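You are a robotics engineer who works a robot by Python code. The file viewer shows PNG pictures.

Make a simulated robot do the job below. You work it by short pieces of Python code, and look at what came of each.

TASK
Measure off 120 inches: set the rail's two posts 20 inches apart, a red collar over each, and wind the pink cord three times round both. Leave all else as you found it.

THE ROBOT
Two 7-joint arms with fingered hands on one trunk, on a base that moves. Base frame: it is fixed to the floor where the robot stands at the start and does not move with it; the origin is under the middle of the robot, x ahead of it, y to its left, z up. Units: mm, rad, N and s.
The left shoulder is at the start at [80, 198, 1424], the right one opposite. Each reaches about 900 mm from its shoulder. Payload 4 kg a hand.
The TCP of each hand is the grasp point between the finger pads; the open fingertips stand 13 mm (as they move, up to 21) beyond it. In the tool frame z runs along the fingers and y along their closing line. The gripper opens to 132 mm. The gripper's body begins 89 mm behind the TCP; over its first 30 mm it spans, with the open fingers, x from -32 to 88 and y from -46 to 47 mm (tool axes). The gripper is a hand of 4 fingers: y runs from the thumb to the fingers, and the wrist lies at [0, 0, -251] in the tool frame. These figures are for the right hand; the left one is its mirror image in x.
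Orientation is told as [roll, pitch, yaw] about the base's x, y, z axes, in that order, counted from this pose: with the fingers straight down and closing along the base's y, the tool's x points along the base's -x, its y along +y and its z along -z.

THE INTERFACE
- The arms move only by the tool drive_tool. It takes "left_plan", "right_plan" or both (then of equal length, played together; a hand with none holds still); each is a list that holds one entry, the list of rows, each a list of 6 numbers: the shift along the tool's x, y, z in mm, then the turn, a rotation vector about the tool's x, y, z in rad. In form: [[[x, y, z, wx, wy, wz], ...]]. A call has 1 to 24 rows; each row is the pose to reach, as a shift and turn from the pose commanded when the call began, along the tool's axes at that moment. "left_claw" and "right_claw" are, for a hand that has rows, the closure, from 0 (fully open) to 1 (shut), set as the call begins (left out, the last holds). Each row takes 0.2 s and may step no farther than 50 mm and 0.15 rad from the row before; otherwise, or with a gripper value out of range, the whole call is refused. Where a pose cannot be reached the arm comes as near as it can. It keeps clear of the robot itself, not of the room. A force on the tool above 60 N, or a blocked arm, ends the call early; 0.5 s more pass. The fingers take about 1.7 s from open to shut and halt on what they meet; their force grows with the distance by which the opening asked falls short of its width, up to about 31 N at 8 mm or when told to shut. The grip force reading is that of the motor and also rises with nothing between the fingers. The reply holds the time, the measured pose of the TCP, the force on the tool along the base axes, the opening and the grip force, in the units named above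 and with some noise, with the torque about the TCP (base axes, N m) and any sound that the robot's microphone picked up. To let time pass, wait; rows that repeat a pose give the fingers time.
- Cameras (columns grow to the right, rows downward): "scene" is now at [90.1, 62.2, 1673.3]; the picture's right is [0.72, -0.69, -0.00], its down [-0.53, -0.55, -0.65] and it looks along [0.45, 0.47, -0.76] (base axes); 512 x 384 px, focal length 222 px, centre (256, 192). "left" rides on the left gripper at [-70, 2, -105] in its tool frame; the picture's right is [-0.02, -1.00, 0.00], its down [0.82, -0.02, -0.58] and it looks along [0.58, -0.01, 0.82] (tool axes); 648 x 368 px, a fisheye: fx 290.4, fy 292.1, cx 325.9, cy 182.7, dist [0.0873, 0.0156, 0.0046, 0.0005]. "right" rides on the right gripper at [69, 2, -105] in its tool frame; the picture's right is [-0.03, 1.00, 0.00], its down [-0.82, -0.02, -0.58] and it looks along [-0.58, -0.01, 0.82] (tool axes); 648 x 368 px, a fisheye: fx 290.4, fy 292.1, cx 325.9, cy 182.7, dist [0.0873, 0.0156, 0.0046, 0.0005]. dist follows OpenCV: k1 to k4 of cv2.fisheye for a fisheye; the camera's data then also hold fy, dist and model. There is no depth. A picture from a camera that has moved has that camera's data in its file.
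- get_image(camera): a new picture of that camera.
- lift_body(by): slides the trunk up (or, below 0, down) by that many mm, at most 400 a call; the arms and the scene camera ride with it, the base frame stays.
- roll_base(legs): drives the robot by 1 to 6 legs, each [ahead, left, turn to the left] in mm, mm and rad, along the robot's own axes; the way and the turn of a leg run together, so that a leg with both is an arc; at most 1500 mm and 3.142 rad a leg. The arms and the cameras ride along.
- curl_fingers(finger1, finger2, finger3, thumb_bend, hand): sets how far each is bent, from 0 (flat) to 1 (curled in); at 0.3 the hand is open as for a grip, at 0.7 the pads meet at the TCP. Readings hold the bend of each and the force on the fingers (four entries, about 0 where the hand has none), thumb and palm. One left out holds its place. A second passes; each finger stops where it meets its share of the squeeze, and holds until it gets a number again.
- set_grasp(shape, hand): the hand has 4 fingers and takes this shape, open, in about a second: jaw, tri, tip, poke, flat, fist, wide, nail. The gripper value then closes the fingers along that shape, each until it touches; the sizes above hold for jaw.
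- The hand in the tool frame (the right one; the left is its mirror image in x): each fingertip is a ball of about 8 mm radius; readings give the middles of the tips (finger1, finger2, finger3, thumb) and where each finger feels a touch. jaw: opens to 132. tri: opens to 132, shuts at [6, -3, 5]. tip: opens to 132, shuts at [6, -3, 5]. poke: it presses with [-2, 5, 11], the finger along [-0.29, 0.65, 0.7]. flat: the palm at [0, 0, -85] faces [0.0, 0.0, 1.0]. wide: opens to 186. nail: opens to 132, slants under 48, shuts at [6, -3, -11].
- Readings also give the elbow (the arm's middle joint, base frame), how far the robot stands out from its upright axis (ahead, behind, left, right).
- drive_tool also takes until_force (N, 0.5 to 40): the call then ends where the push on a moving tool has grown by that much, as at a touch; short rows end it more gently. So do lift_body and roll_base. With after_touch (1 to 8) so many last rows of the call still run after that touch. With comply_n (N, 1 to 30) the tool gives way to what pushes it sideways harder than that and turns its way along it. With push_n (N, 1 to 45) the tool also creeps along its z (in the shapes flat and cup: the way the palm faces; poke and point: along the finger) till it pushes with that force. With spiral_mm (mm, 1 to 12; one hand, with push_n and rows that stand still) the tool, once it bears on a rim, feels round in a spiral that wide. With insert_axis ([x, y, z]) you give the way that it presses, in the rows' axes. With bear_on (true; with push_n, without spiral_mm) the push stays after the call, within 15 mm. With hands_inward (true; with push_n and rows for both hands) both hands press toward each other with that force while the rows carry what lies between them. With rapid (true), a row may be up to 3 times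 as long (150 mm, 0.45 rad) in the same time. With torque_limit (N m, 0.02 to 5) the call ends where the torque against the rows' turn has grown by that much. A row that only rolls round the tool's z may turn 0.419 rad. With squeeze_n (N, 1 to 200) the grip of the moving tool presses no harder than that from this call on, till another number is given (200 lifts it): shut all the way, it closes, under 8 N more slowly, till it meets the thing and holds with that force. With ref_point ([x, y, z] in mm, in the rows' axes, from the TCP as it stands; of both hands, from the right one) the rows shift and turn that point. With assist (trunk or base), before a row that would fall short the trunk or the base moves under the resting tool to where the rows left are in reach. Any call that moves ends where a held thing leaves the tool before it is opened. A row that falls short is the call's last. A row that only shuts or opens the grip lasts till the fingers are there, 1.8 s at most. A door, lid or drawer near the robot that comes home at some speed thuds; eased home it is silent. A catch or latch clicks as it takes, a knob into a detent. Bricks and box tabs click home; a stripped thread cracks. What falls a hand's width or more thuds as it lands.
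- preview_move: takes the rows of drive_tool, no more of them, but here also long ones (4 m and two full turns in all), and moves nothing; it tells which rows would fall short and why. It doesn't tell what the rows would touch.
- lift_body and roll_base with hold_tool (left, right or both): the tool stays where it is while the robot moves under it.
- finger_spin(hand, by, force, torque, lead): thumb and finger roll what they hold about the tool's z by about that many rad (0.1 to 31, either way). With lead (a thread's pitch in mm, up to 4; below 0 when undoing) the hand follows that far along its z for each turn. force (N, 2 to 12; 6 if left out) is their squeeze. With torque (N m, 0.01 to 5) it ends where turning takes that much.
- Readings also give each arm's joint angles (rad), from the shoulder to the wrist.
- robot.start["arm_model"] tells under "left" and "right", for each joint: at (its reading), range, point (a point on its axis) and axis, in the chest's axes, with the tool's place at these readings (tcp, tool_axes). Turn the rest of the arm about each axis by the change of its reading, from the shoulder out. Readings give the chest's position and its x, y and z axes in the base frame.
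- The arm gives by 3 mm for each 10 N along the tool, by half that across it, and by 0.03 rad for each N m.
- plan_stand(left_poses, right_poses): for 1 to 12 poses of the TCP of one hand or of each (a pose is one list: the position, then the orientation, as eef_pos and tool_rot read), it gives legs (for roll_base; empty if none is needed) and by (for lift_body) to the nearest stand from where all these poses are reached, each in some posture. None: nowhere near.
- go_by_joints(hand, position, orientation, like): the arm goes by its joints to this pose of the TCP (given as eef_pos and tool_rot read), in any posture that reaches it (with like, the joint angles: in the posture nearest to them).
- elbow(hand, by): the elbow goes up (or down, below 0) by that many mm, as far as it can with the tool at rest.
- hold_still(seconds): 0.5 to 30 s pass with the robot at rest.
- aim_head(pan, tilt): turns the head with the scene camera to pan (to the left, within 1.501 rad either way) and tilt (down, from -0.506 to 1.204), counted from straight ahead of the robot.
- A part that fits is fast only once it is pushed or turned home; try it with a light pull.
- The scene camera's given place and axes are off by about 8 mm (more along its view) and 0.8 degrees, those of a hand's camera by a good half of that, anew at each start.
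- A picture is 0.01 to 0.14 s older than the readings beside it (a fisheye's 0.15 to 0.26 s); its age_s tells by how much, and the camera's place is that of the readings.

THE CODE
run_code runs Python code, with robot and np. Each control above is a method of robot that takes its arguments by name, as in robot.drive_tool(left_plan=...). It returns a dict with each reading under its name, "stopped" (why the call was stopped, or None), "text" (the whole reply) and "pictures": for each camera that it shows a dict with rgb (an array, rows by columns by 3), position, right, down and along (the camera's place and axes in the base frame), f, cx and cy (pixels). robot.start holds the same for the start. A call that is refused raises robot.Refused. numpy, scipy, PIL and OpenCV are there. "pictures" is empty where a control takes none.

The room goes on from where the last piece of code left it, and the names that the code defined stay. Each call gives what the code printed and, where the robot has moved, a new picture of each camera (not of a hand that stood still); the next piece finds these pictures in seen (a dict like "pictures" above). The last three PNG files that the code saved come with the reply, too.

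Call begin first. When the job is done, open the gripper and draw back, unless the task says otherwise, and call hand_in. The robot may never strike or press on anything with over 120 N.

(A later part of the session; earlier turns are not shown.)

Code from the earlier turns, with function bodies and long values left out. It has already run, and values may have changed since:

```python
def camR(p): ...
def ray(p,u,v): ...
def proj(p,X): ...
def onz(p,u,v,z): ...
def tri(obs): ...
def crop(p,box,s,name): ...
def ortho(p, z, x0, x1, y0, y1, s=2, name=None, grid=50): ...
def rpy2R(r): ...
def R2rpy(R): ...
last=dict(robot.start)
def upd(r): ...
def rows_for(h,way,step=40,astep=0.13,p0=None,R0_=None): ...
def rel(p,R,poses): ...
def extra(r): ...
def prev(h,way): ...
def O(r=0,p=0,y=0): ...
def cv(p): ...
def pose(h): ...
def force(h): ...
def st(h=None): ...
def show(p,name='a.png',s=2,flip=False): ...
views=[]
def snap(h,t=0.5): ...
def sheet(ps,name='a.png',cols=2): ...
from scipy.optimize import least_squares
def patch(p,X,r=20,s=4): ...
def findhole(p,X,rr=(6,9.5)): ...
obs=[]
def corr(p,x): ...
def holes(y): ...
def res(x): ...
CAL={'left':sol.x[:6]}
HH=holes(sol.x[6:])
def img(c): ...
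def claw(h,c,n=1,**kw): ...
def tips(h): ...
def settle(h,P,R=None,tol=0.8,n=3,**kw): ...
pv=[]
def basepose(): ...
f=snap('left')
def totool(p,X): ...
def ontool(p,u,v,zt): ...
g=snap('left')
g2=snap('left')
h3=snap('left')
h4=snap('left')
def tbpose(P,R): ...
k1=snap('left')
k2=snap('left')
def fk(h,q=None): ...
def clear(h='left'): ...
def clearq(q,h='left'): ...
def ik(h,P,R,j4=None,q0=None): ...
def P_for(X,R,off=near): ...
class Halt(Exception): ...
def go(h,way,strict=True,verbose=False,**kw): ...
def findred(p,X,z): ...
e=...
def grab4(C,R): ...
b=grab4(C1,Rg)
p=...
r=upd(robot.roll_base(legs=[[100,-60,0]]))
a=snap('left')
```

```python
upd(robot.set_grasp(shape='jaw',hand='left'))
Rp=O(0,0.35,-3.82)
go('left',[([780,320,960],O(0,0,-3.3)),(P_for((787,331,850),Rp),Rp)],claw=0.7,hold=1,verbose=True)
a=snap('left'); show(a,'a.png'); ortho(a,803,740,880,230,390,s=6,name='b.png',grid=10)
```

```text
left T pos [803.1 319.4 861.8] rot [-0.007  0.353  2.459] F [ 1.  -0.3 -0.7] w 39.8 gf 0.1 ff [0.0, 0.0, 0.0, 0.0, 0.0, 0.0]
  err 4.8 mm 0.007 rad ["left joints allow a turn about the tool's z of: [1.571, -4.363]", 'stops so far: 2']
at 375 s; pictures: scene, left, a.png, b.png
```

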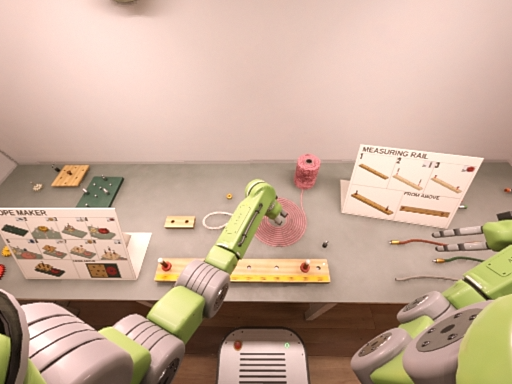

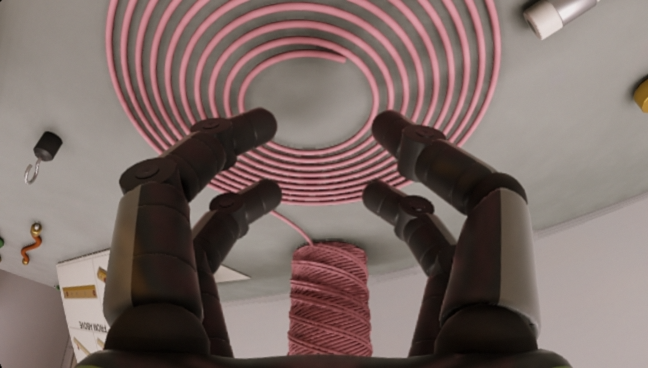

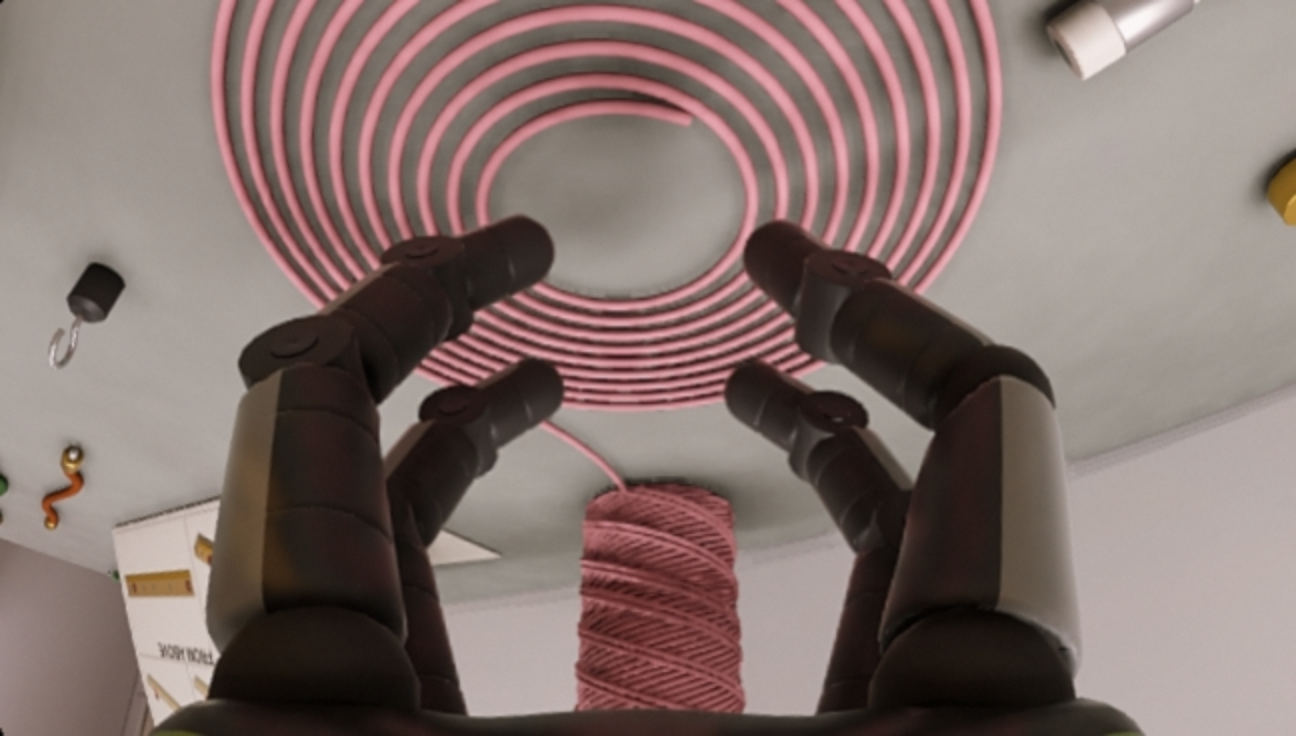

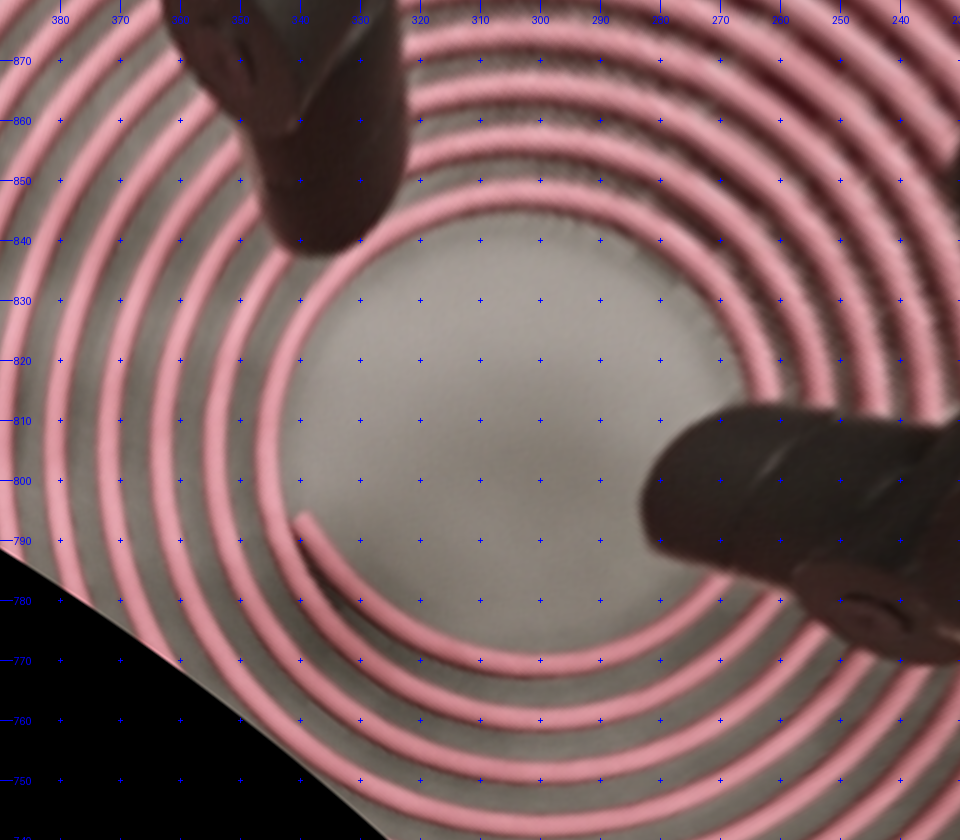

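```python
def raw(p):
    q=dict(p); q.update(p.get('raw',{})); return q
allv=[raw(v) for v in views]; obs2=[o for o in obs if not(o[0]==6 and o[1]==2)]
for p in [k1,k2,h4,h3,g,g2,pv[1],pv[2],f,e,b]:
    if not isinstance(p,dict): continue
    n=0
    for hi in (1,2,3,5):
        bb,_=findhole(p,HH[hi])
        if bb and np.linalg.norm(bb[2]-HH[hi])<7: obs2.append((len(allv),hi,bb[0])); n+=1
    allv.append(raw(p)); print(n,end=' ')
def res(x,zfix):
    Hh=holes(x[6:10]); out=[]
    for vi,hi,uv in obs2: out+=list(proj(corr(allv[vi],x),Hh[hi])-uv)
    out+=list(x[:3]/5*0.7)+list(x[3:6]/0.008*0.7)+[(x[8]-826)*zfix]
    return np.array(out)
for zf in (0,1):
    sol=least_squares(res,np.r_[np.zeros(6),596,717,823,0],args=(zf,),loss='soft_l1'); print(sol.x, np.sqrt(np.mean(sol.fun**2)))
print(sol.fun[:-7].reshape(-1,2).round(1).T)
CALn=sol.x[:6]
for X in (CAL['left'],CALn):
    aa=corr(raw(a),X); print(proj(aa,tips('left')).round(1).tolist(), onz(aa,690/2,120/2,804))
```

```text
4 4 3 3 2 2 0 0 0 0 [  2.275   2.524  -3.178  -0.     -0.001   0.005 597.532 720.563 826.531  -0.006] 0.5093932772467575
[  2.28    2.368  -2.877   0.     -0.001   0.005 597.53  720.554 826.146  -0.006] 0.5107339322525669
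[[ 0.2  0.1 -0.  -0.3 -0.4 -0.5  0.4  0.4  0.7  0.6  0.7  1.   0.7  0.2  1.   0.7  0.2  0.1  0.3 -0.   0.1  0.3  0.4 -0.1 -0.2 -1.3 -1.  -0.3 -0.4 -0.6 -0.6
  -0.5 -0.  -0.  -0.1 -0.3 -0.1  0.5  0.9 -0.6 -1.1 -1.6  0.6  0.2 -0.6 -1.2]
 [ 0.  -0.1 -0.2 -0.4 -0.5 -0.6  0.1  0.  -0.1  0.1  0.2  0.5  0.6  0.9  0.3  0.3  0.4  0.2 -0.1 -0.1 -0.  -0.   0.1 -0.5 -0.7  0.7  0.5  0.5 -0.2 -0.6 -0.8
  -1.   0.3  0.3  0.2  0.2  0.1 -0.   0.2  0.3  0.  -0.2 -0.2 -0.5 -0.2 -0.6]]
[[258.6, 130.3], [265.5, 196.8], [379.6, 198.4], [389.3, 130.1]] [793.441 340.685 804.   ]
[[259.8, 126.9], [266.6, 192.6], [378.6, 193.9], [387.6, 126.3]] [794.419 340.465 804.   ]
at 375 s; pictures: none, as the robot has not moved
```

```python
CAL['left']=CALn; HH=holes(sol.x[6:10]); P0=HH[0][:2]; P20=HH[4][:2]; print(P0,P20)
aa=corr(raw(a),CALn)
E1=onz(aa,645/2,110/2,803.8); print(E1, onz(aa,600/2,107/2,803.8))
claw('left',1.0,squeeze_n=10,n=4)
go('left',(P_for((E1[0],E1[1],822),Rp),Rp),step=10,hold=2); print(tips('left'))
settle('left',P_for((E1[0],E1[1],819),Rp),Rp,n=2); print(tips('left'))
b=snap('left'); crop(b,(220,50,430,230),5,'a.png')
```

```text
[597.53  720.554] [594.468 212.563]
[784.857 332.827 803.8  ] [776.83  324.209 803.8  ]
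left T pos [792.3 325.8 833.2] rot [0.008 0.351 2.462] F [-0.3 -0.5  0. ] w 0.0 gf 10.1 ff [0.0, 0.1, 0.0, 0.0, 0.0, 0.0]
  err 5.0 mm 0.009 rad ["left joints allow a turn about the tool's z of: [1.571, -4.538]", 'stops so far: 2']
[[775.696 330.598 822.946]
 [802.844 309.167 834.647]
 [809.103 316.965 834.444]
 [781.899 338.431 821.76 ]]
[[779.296 329.124 818.353]
 [806.42  307.59  829.919]
 [812.679 315.389 829.801]
 [785.501 336.968 817.252]]
at 381 s; pictures: scene, left, a.png
```

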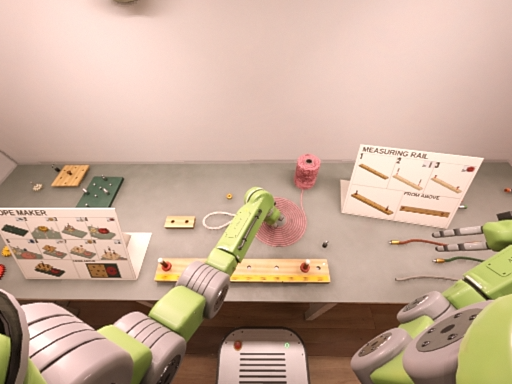

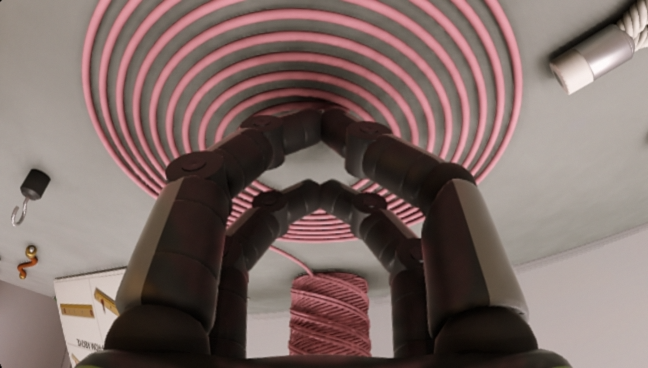

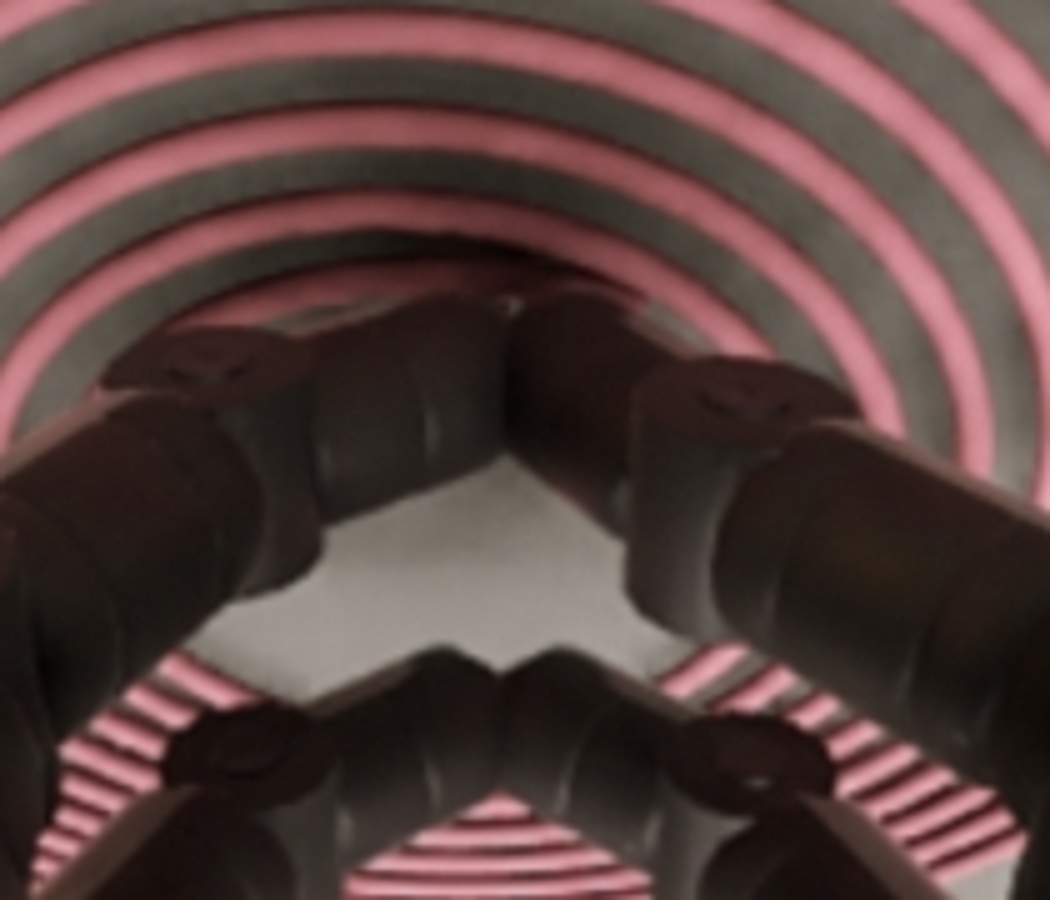

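```python
p,R=pose('left')
r=go('left',[(p+[1.2,-1.0,-1.5],None),(p+[1.2,-1.0,-10],None)],step=1.5,until_force=1.5,verbose=True); print(tips('left'))
b1=snap('left'); st('left')
p,R=pose('left')
r=go('left',(p+[18,-24,-0.8],None),step=4,verbose=True); print(tips('left'))
b2=snap('left'); st('left')
p,R=pose('left')
go('left',(p+[0,0,35],None),step=8); claw('left',0.7,n=2)
b3=snap('left'); sheet([b1,b2,b3]); ortho(b3,803.8,740,880,230,390,s=6,name='b.png',grid=10)
```

```text
left T pos [796.9 322.6 823.1] rot [-0.001  0.345  2.459] F [-1.3 -0.1  0.3] w 0.0 gf 10.3 ff [0.1, 0.0, 0.0, 0.1, 0.1, 0.0]
STOPPED stopped in row 8 (left hand): the force on the tool changed by as much as was asked; the commanded pose now lies on the row's line, as far along as the tool got
  err 4.4 mm 0.002 rad ["left joints allow a turn about the tool's z of: [1.396, -4.538]", 'stops so far: 2', "stopped in row 8 (left hand): the force on the tool changed by as much as was asked; the commanded pose now lies on the row's line, as far along as the tool got"]
[[780.308 327.527 812.885]
 [807.45  305.978 824.382]
 [813.709 313.778 824.264]
 [786.512 335.372 811.784]]
left T pos [796.8 322.6 823.1] rot [-0.001  0.345  2.459] F [-0.8 -0.1  0.1] w 0.0 gf 10.3 ff [0.1, 0.0, 0.0, 0.1, 0.0, 0.1]
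left T pos [814.3 298.2 822.9] rot [-0.001  0.345  2.459] F [ 0.3 -0.3  0.6] w 0.0 gf 10.1 ff [0.0, 0.0, 0.0, 0.0, 0.0, 0.1]
  err 0.8 mm 0.000 rad ["left joints allow a turn about the tool's z of: [1.396, -4.538]", 'stops so far: 2']
[[797.719 303.115 812.685]
 [824.861 281.567 824.182]
 [831.12  289.366 824.064]
 [803.923 310.961 811.584]]
left T pos [814.4 298.2 822.9] rot [-0.001  0.345  2.459] F [-0.1 -0.2  0. ] w 0.0 gf 10.1 ff [0.1, 0.0, 0.0, 0.1, 0.0, 0.0]
at 389 s; pictures: scene, left, a.png, b.png
```

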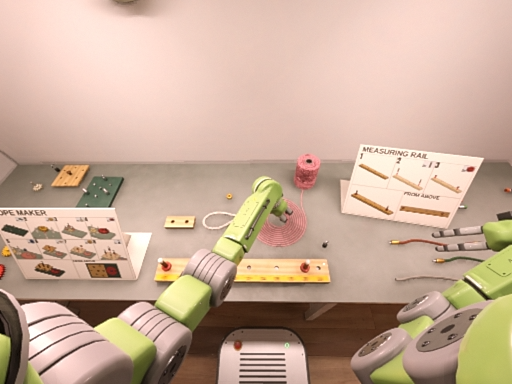

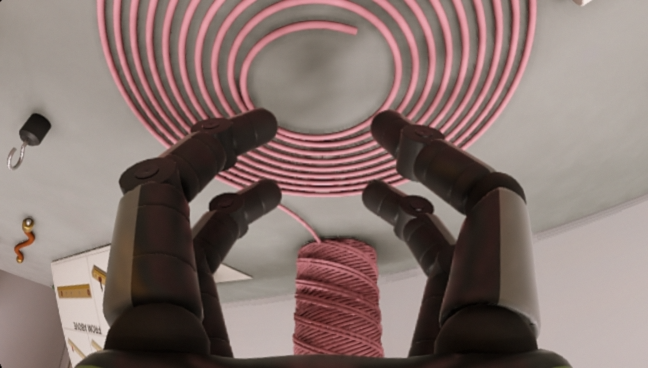

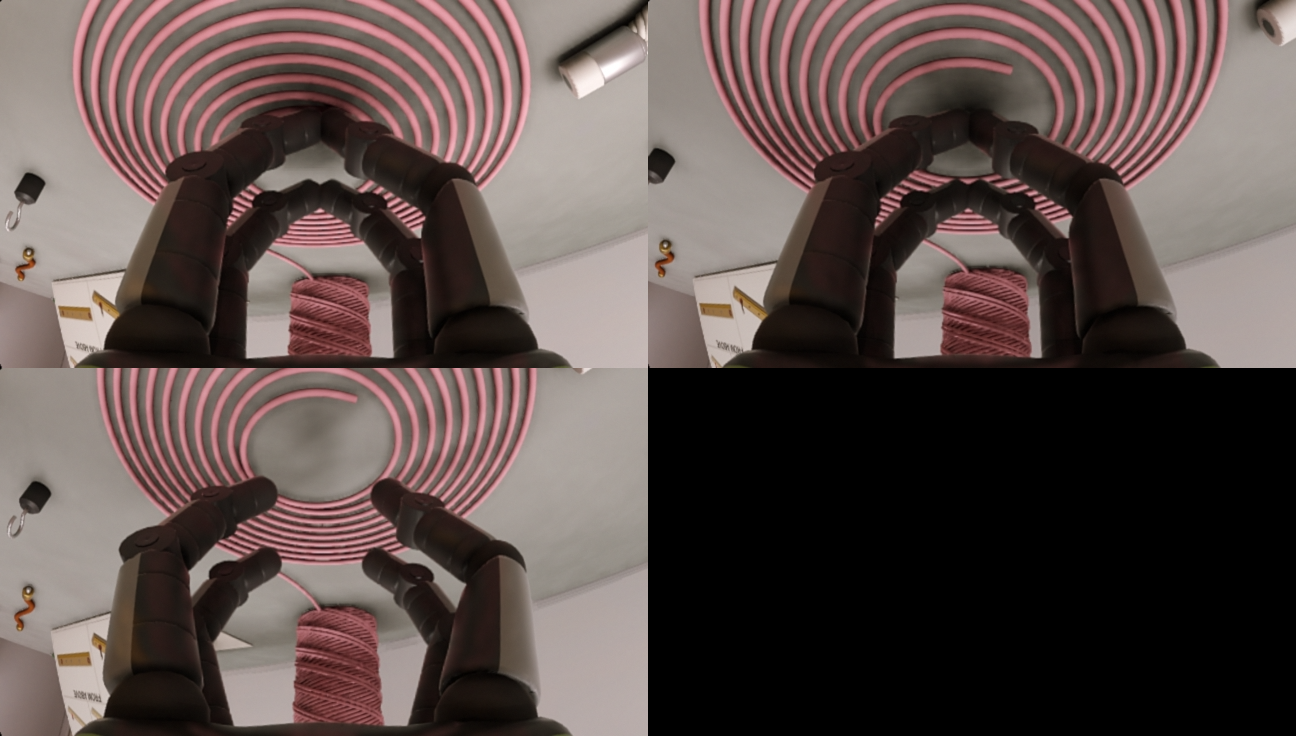

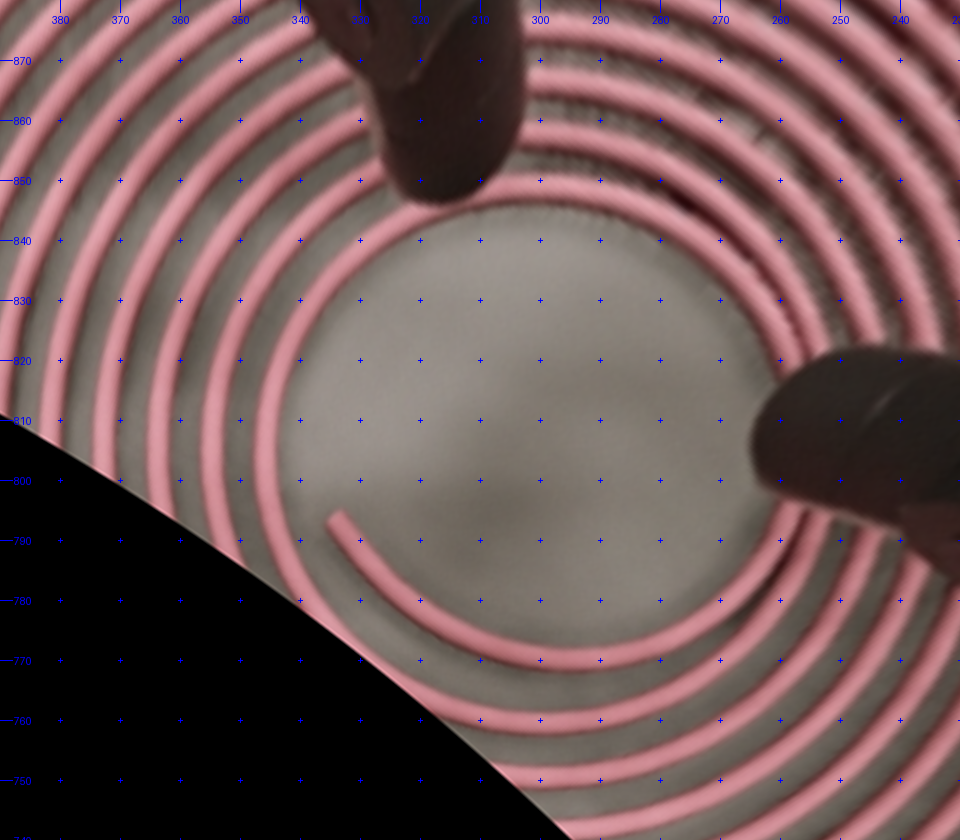

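```python
claw('left',1.0,n=3)
G=np.array([781.5,331.0])
go('left',(P_for((G[0],G[1],825),Rp),Rp),step=10,hold=2)
settle('left',P_for((G[0],G[1],819),Rp),Rp,n=2,tol=1.2); print(tips('left')[[0,3]].mean(0))
r=go('left',(P_for((G[0],G[1],805),Rp),Rp),step=1.5,until_force=2.5,verbose=True); print(tips('left')[[0,3]].mean(0))
b1=snap('left'); st('left')
p,R=pose('left')
r=go('left',(p+[15,-18,0],None),step=3,verbose=True); print(tips('left')[[0,3]].mean(0))
b2=snap('left'); st('left')
p,R=pose('left')
go('left',(p+[0,0,35],None),step=8); claw('left',0.7,n=2)
b3=snap('left'); sheet([b1,b2,b3]); ortho(b3,803.8,740,880,230,390,s=6,name='b.png',grid=10)
```

```text
[778.299 330.106 819.536]
left T pos [793.7 320.9 822.6] rot [-0.003  0.35   2.469] F [-0.8  0.8  0.6] w 0.0 gf 10.4 ff [0.0, 0.0, 0.0, 0.1, 0.1, 0.1]
STOPPED stopped in row 7 (left hand): the force on the tool changed by as much as was asked; the commanded pose now lies on the row's line, as far along as the tool got
  err 6.8 mm 0.007 rad ["left joints allow a turn about the tool's z of: [1.396, -4.538]", 'stops so far: 2', "stopped in row 7 (left hand): the force on the tool changed by as much as was asked; the commanded pose now lies on the row's line, as far along as the tool got"]
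[780.265 329.289 811.853]
left T pos [793.8 320.9 822.6] rot [-0.003  0.35   2.469] F [-0.6  0.2  0.8] w 0.0 gf 9.8 ff [0.0, 0.1, 0.0, 0.0, 0.0, 0.0]
left T pos [808.3 304.2 823.2] rot [-0.003  0.35   2.467] F [ 0.3  0.1 -0.5] w 0.0 gf 9.9 ff [0.0, 0.1, 0.0, 0.1, 0.0, 0.0]
  err 1.5 mm 0.002 rad ["left joints allow a turn about the tool's z of: [1.571, -4.538]", 'stops so far: 2']
[794.93  312.624 812.453]
left T pos [808.3 304.2 823.2] rot [-0.003  0.352  2.467] F [-0.1 -0.6 -0.1] w 0.0 gf 9.8 ff [0.0, 0.1, 0.0, 0.0, 0.0, 0.0]
at 402 s; pictures: scene, left, a.png, b.png
```

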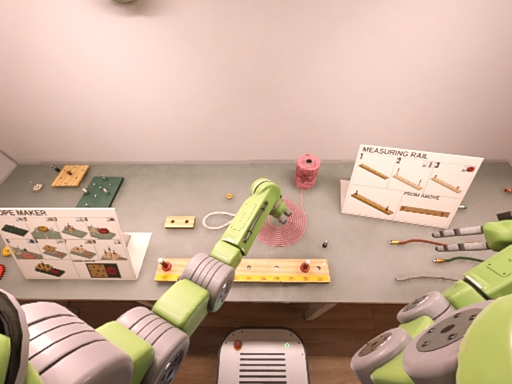

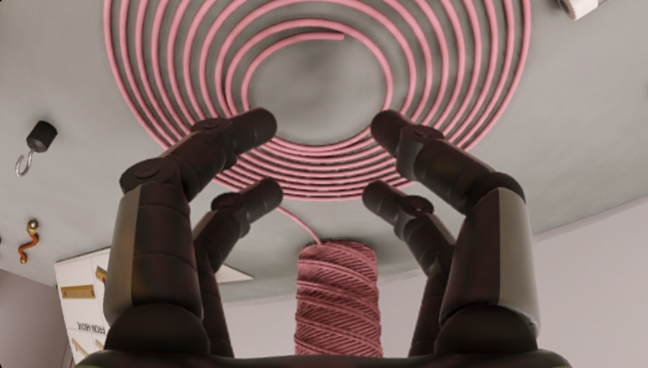

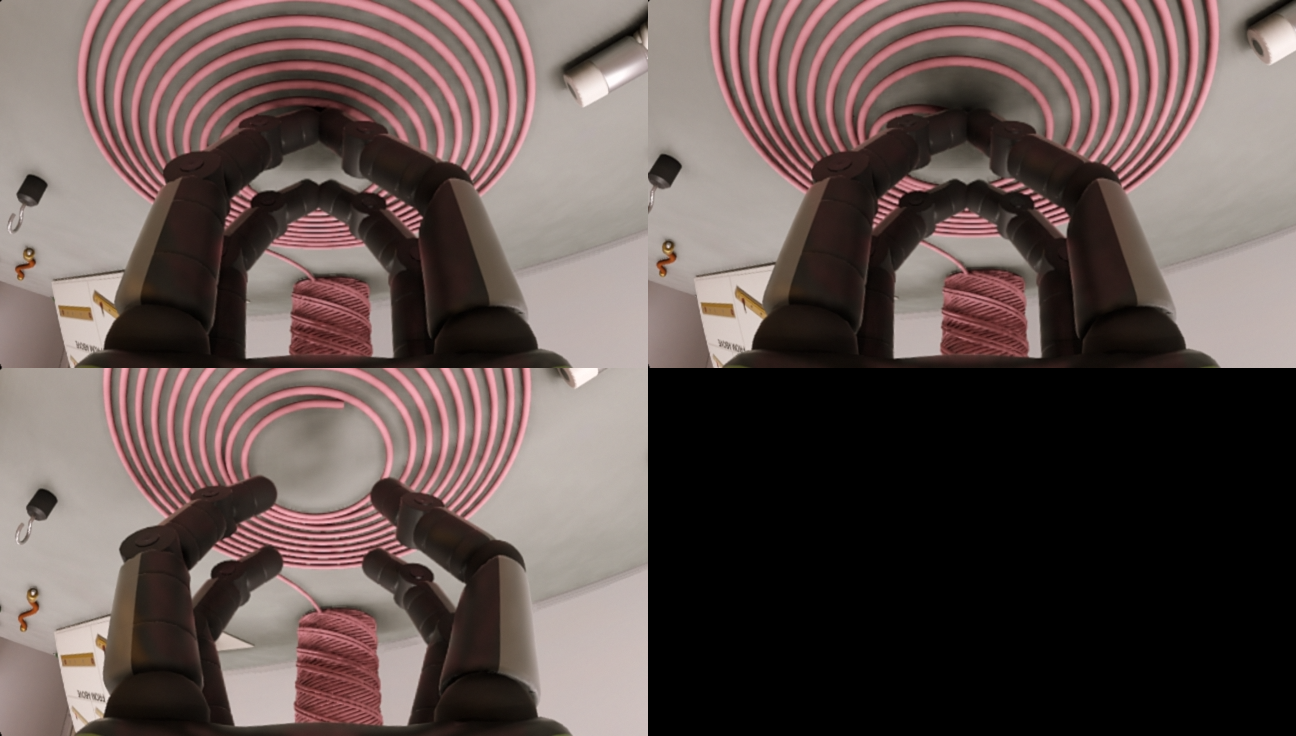

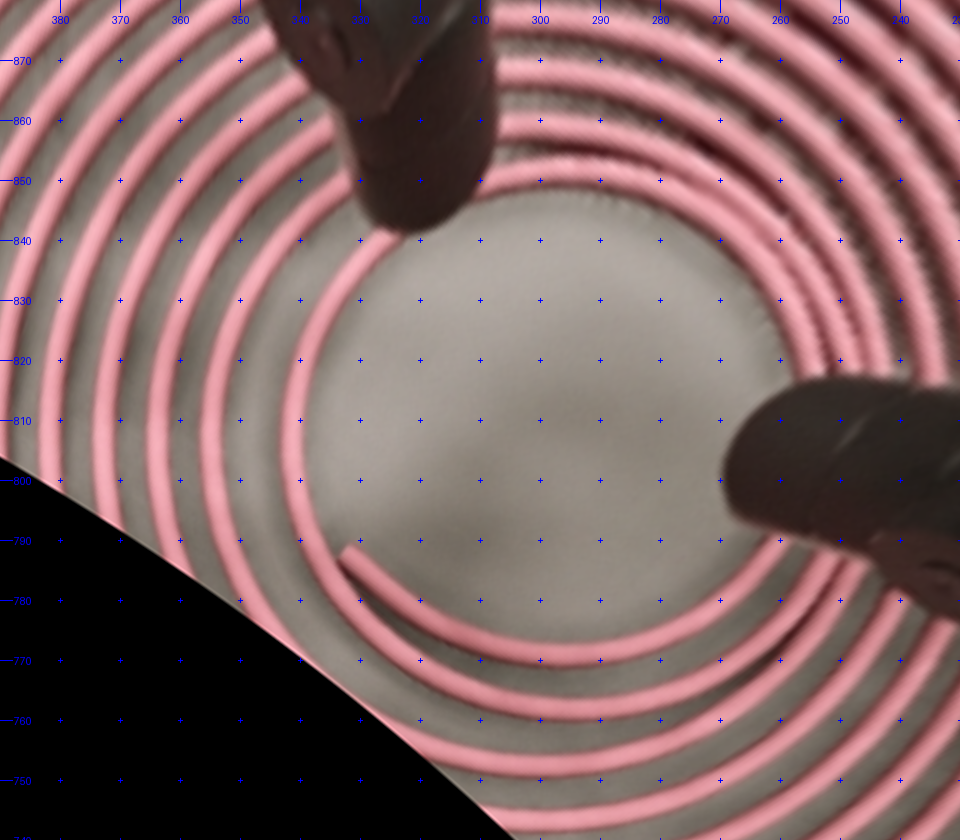

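```python
Rq=O(0,0.3,-2.06)
claw('left',0.86,n=2); print(last['left_fingertips'])
tt=np.array(last['left_fingertips'][3]); 
Gt=np.array([774.4,319.0])
go('left',(P_for((Gt[0],Gt[1],840),Rq,tt),Rq),step=20,hold=2)
go('left',(P_for((Gt[0],Gt[1],822),Rq,tt),Rq),step=8,hold=2)
settle('left',P_for((Gt[0],Gt[1],819),Rq,tt),Rq,n=2,tol=1.2); print(tips('left'))
b=snap('left'); crop(b,(220,30,430,210),5,'a.png')
```

```text
[[-18.2, 17.2, 4.4], [17.6, 16.9, 5.2], [18.0, -16.7, 4.6], [-19.5, -16.5, 4.9]]
[[804.819 303.499 819.218]
 [820.893 333.967 828.999]
 [791.407 350.077 829.722]
 [774.627 318.511 818.389]]
at 410 s; pictures: scene, left, a.png
```

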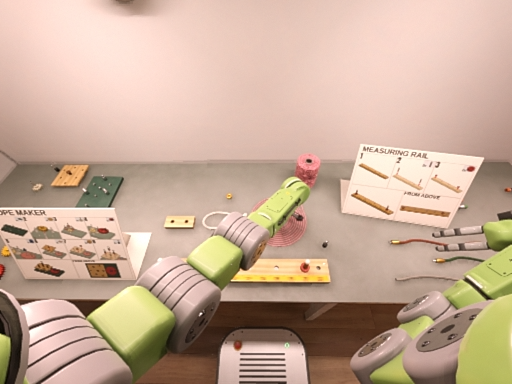

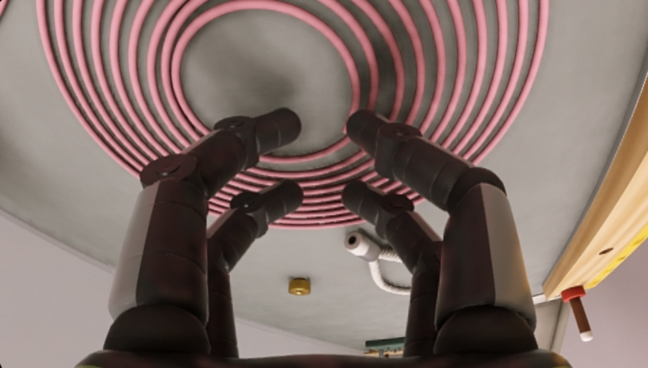

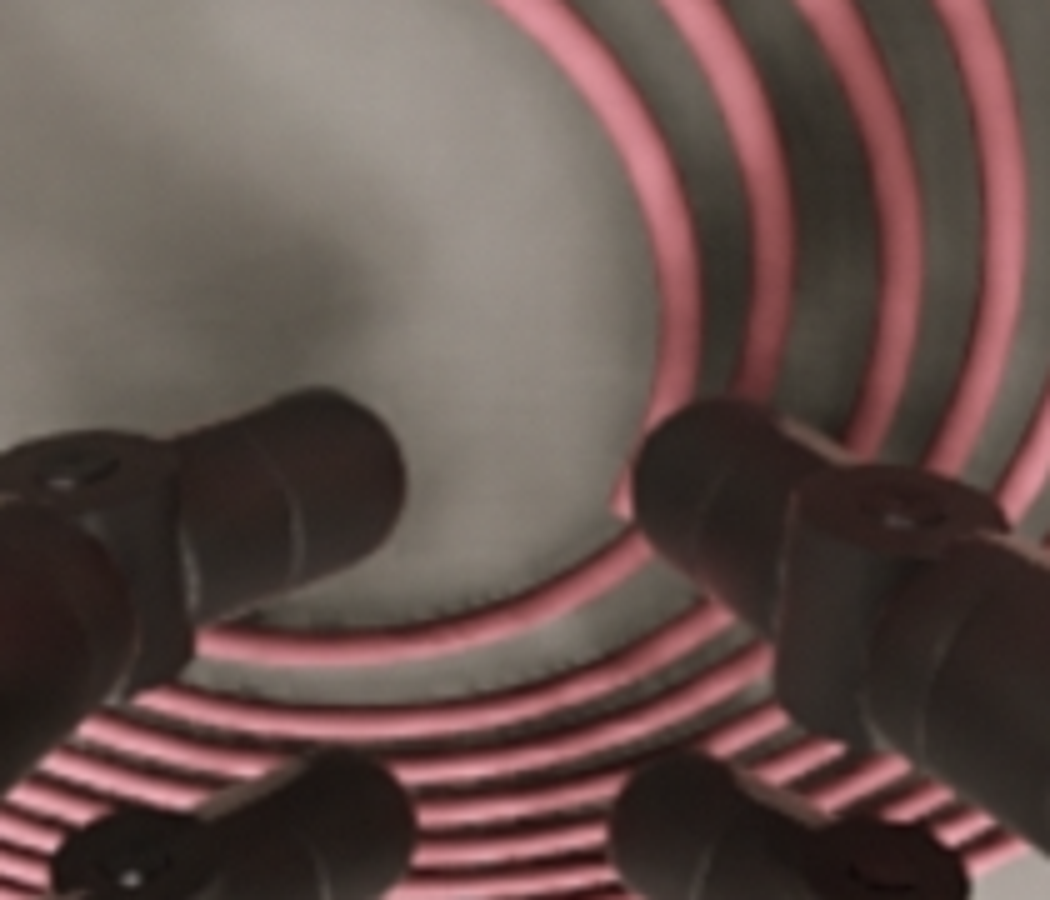

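```python
p,R=pose('left')
r=go('left',(p+[0,0,-16],None),step=1.5,until_force=4,verbose=True); print(tips('left'))
b1=snap('left'); st('left')
r=claw('left',1.0,n=6,squeeze_n=25,push_n=4); st('left'); print(last['left_fingertips'],extra(r))
b2=snap('left'); st('left')
p,R=pose('left')
go('left',(p+[0,0,25],None),step=4); st('left')
b3=snap('left'); sheet([b1,b2,b3]); crop(b3,(220,30,430,210),5,'b.png')
```

```text
left T pos [797.1 325.3 820.4] rot [-0.002  0.297 -2.063] F [-0.4 -0.6  2. ] w 19.0 gf 0.0 ff [0.5, 0.0, 0.0, 0.0, 0.1, 0.0]
STOPPED stopped in row 9 (left hand): the force on the tool changed by as much as was asked; the commanded pose now lies on the row's line, as far along as the tool got
  err 7.6 mm 0.003 rad ["left joints allow a turn about the tool's z of: [3.491, -2.269]", 'stops so far: 2', "stopped in row 9 (left hand): the force on the tool changed by as much as was asked; the commanded pose now lies on the row's line, as far along as the tool got"]
[[804.665 303.03  810.833]
 [820.687 333.547 820.546]
 [791.165 349.59  821.301]
 [774.437 317.972 810.039]]
left T pos [795.8 325.7 820.5] rot [-0.004  0.296 -2.061] F [ 0.2 -0.4  2.2] w 17.1 gf 0.1 ff [0.0, 0.1, 0.0, 0.1, 0.1, 0.0]
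left T pos [798.1 325.8 821.5] rot [-0.001  0.294 -2.061] F [ 0.7 -0.4  2.6] w 0.0 gf 24.8 ff [0.0, 0.0, 0.0, 0.0, 0.1, 0.0]
[[-18.4, 5.3, 8.2], [18.1, 5.6, 5.0], [17.7, -3.7, 6.3], [-17.6, -3.4, 6.1]] ["left joints allow a turn about the tool's z of: [3.491, -2.269]", 'stops so far: 2']
left T pos [797.9 325.8 821.6] rot [ 0.     0.297 -2.062] F [0.9 0.3 2.1] w 0.0 gf 24.8 ff [0.0, 0.0, 0.0, 0.1, 0.0, 0.0]
left T pos [795.3 328.  845.5] rot [-0.001  0.296 -2.064] F [ 0.4  0.6 -1.4] w 0.0 gf 24.9 ff [0.0, 0.0, 0.0, 0.0, 0.0, 0.0]
at 419 s; pictures: scene, left, a.png, b.png
```

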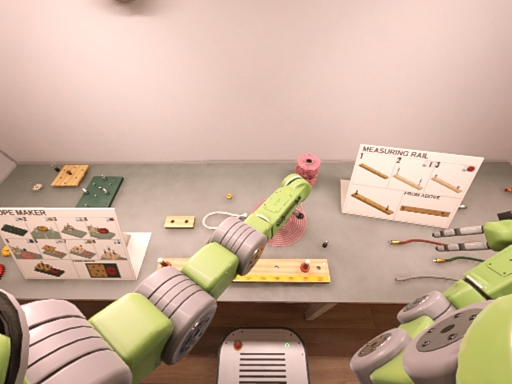

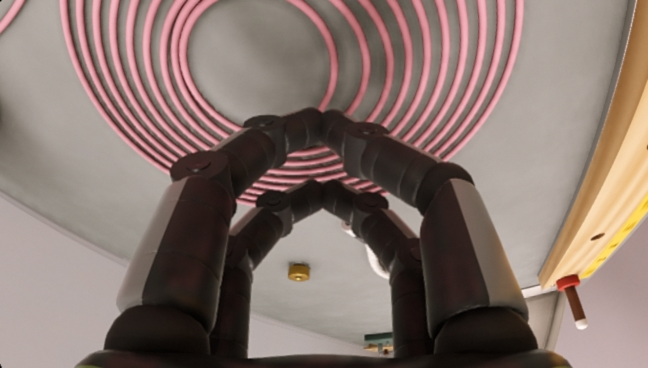

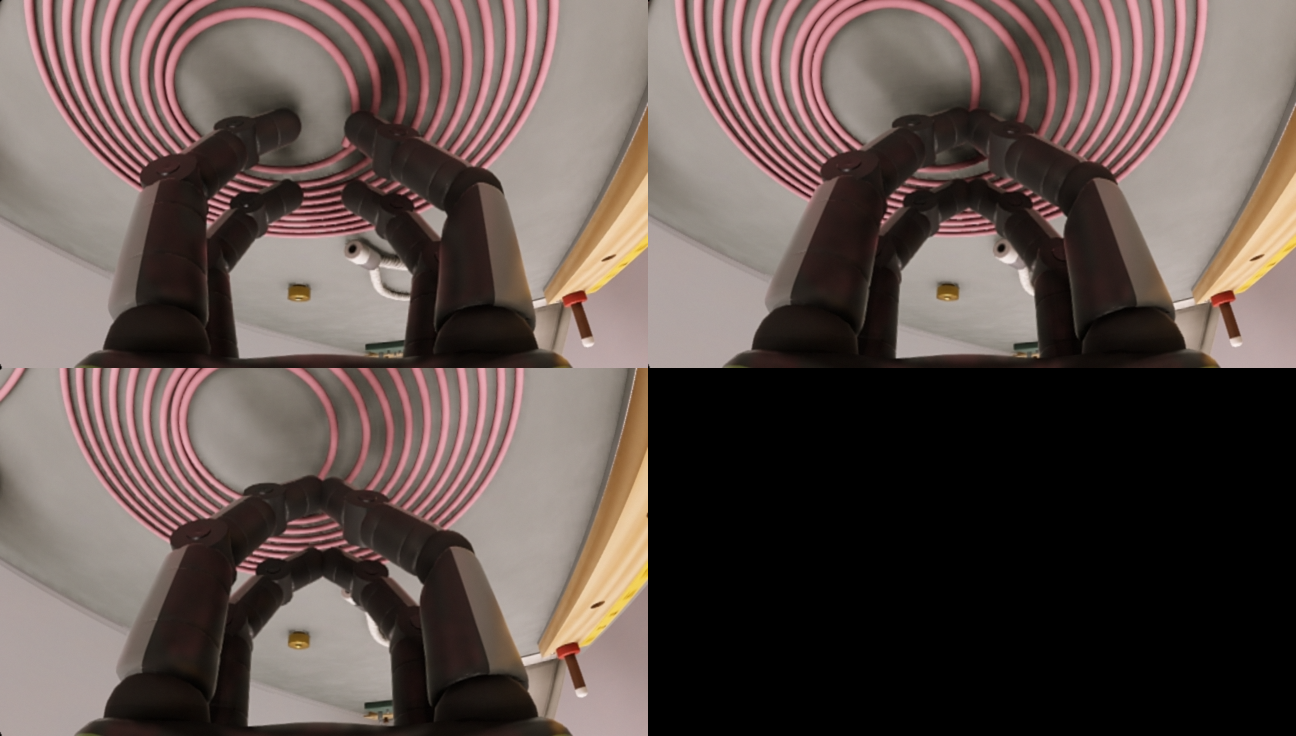

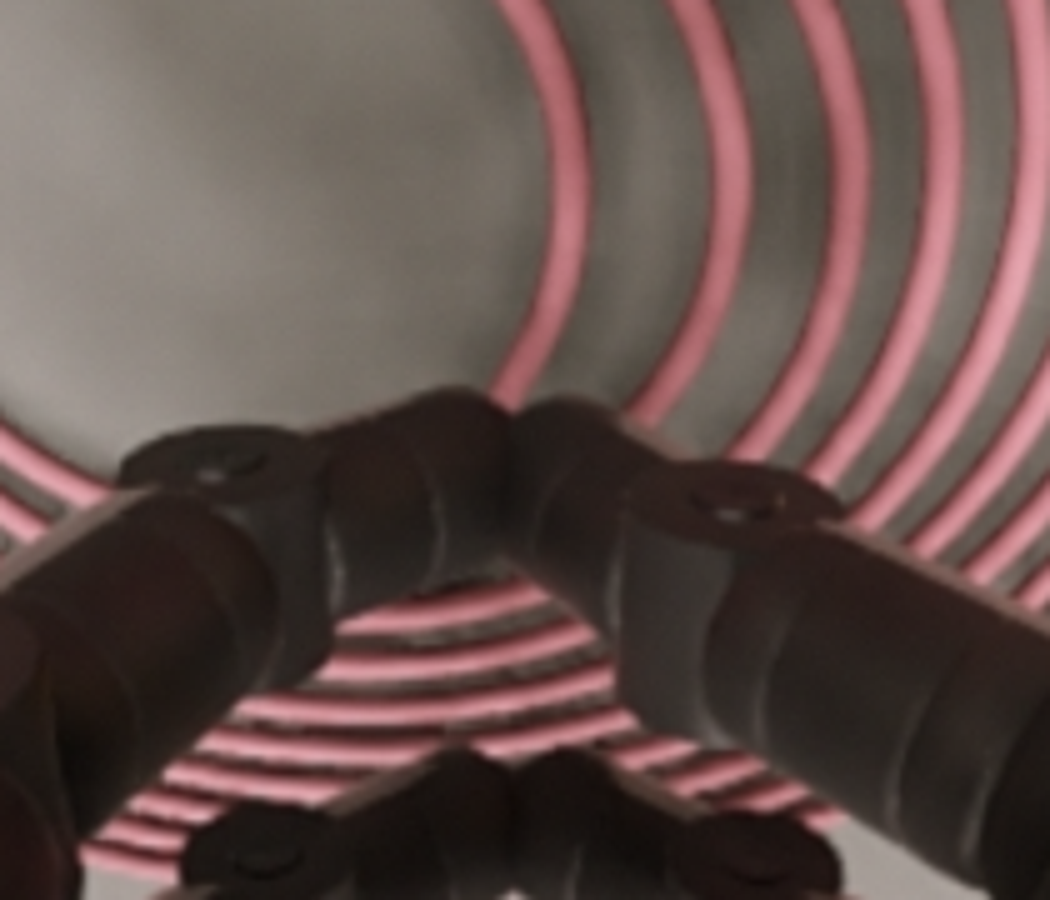

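```python
p,R=pose('left')
go('left',(p+[0,-25,30],None),step=8); st('left')
b4=snap('left'); show(b4)
```

```text
left T pos [796.4 301.2 875.2] rot [-0.002  0.299 -2.064] F [ 0.4 -0.1 -0.1] w 0.0 gf 25.1 ff [0.0, 0.0, 0.0, 0.0, 0.0, 0.1]
at 424 s; pictures: scene, left, a.png
```

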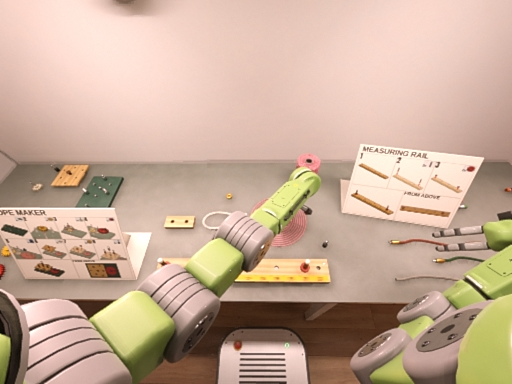

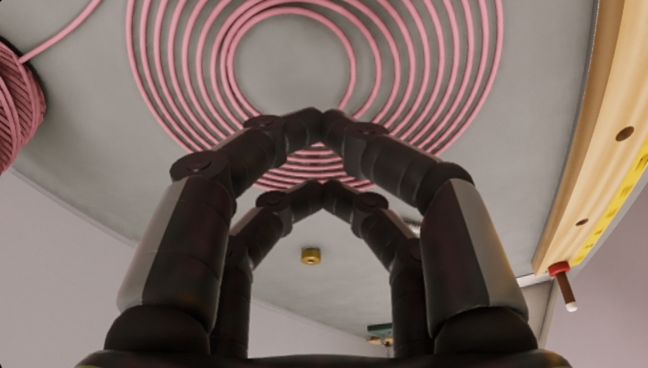

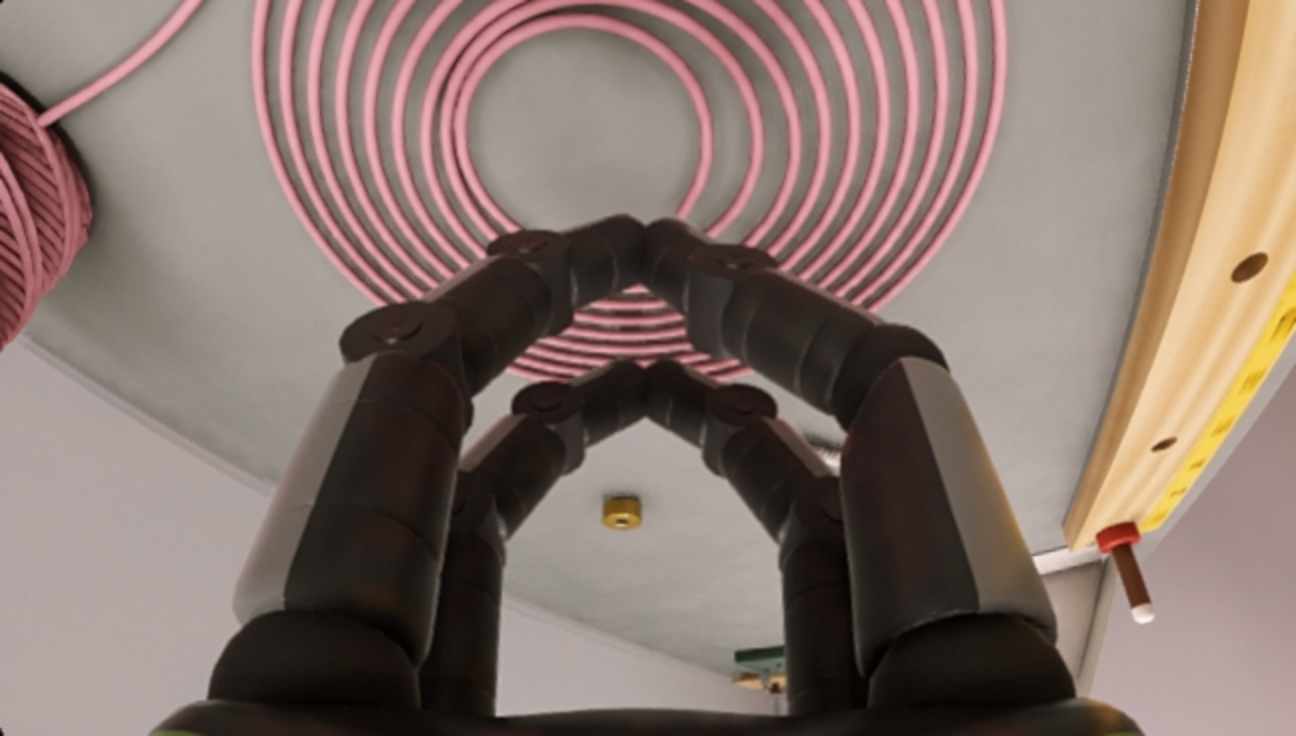

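```python
claw('left',0.6,n=2)
go('left',(P_for((800,310,850),Rq),Rq),hold=1)
a=snap('left'); show(a,'a.png'); ortho(a,803.8,740,880,230,390,s=6,name='b.png',grid=10)
```

```text
at 428 s; pictures: scene, left, a.png, b.png
```

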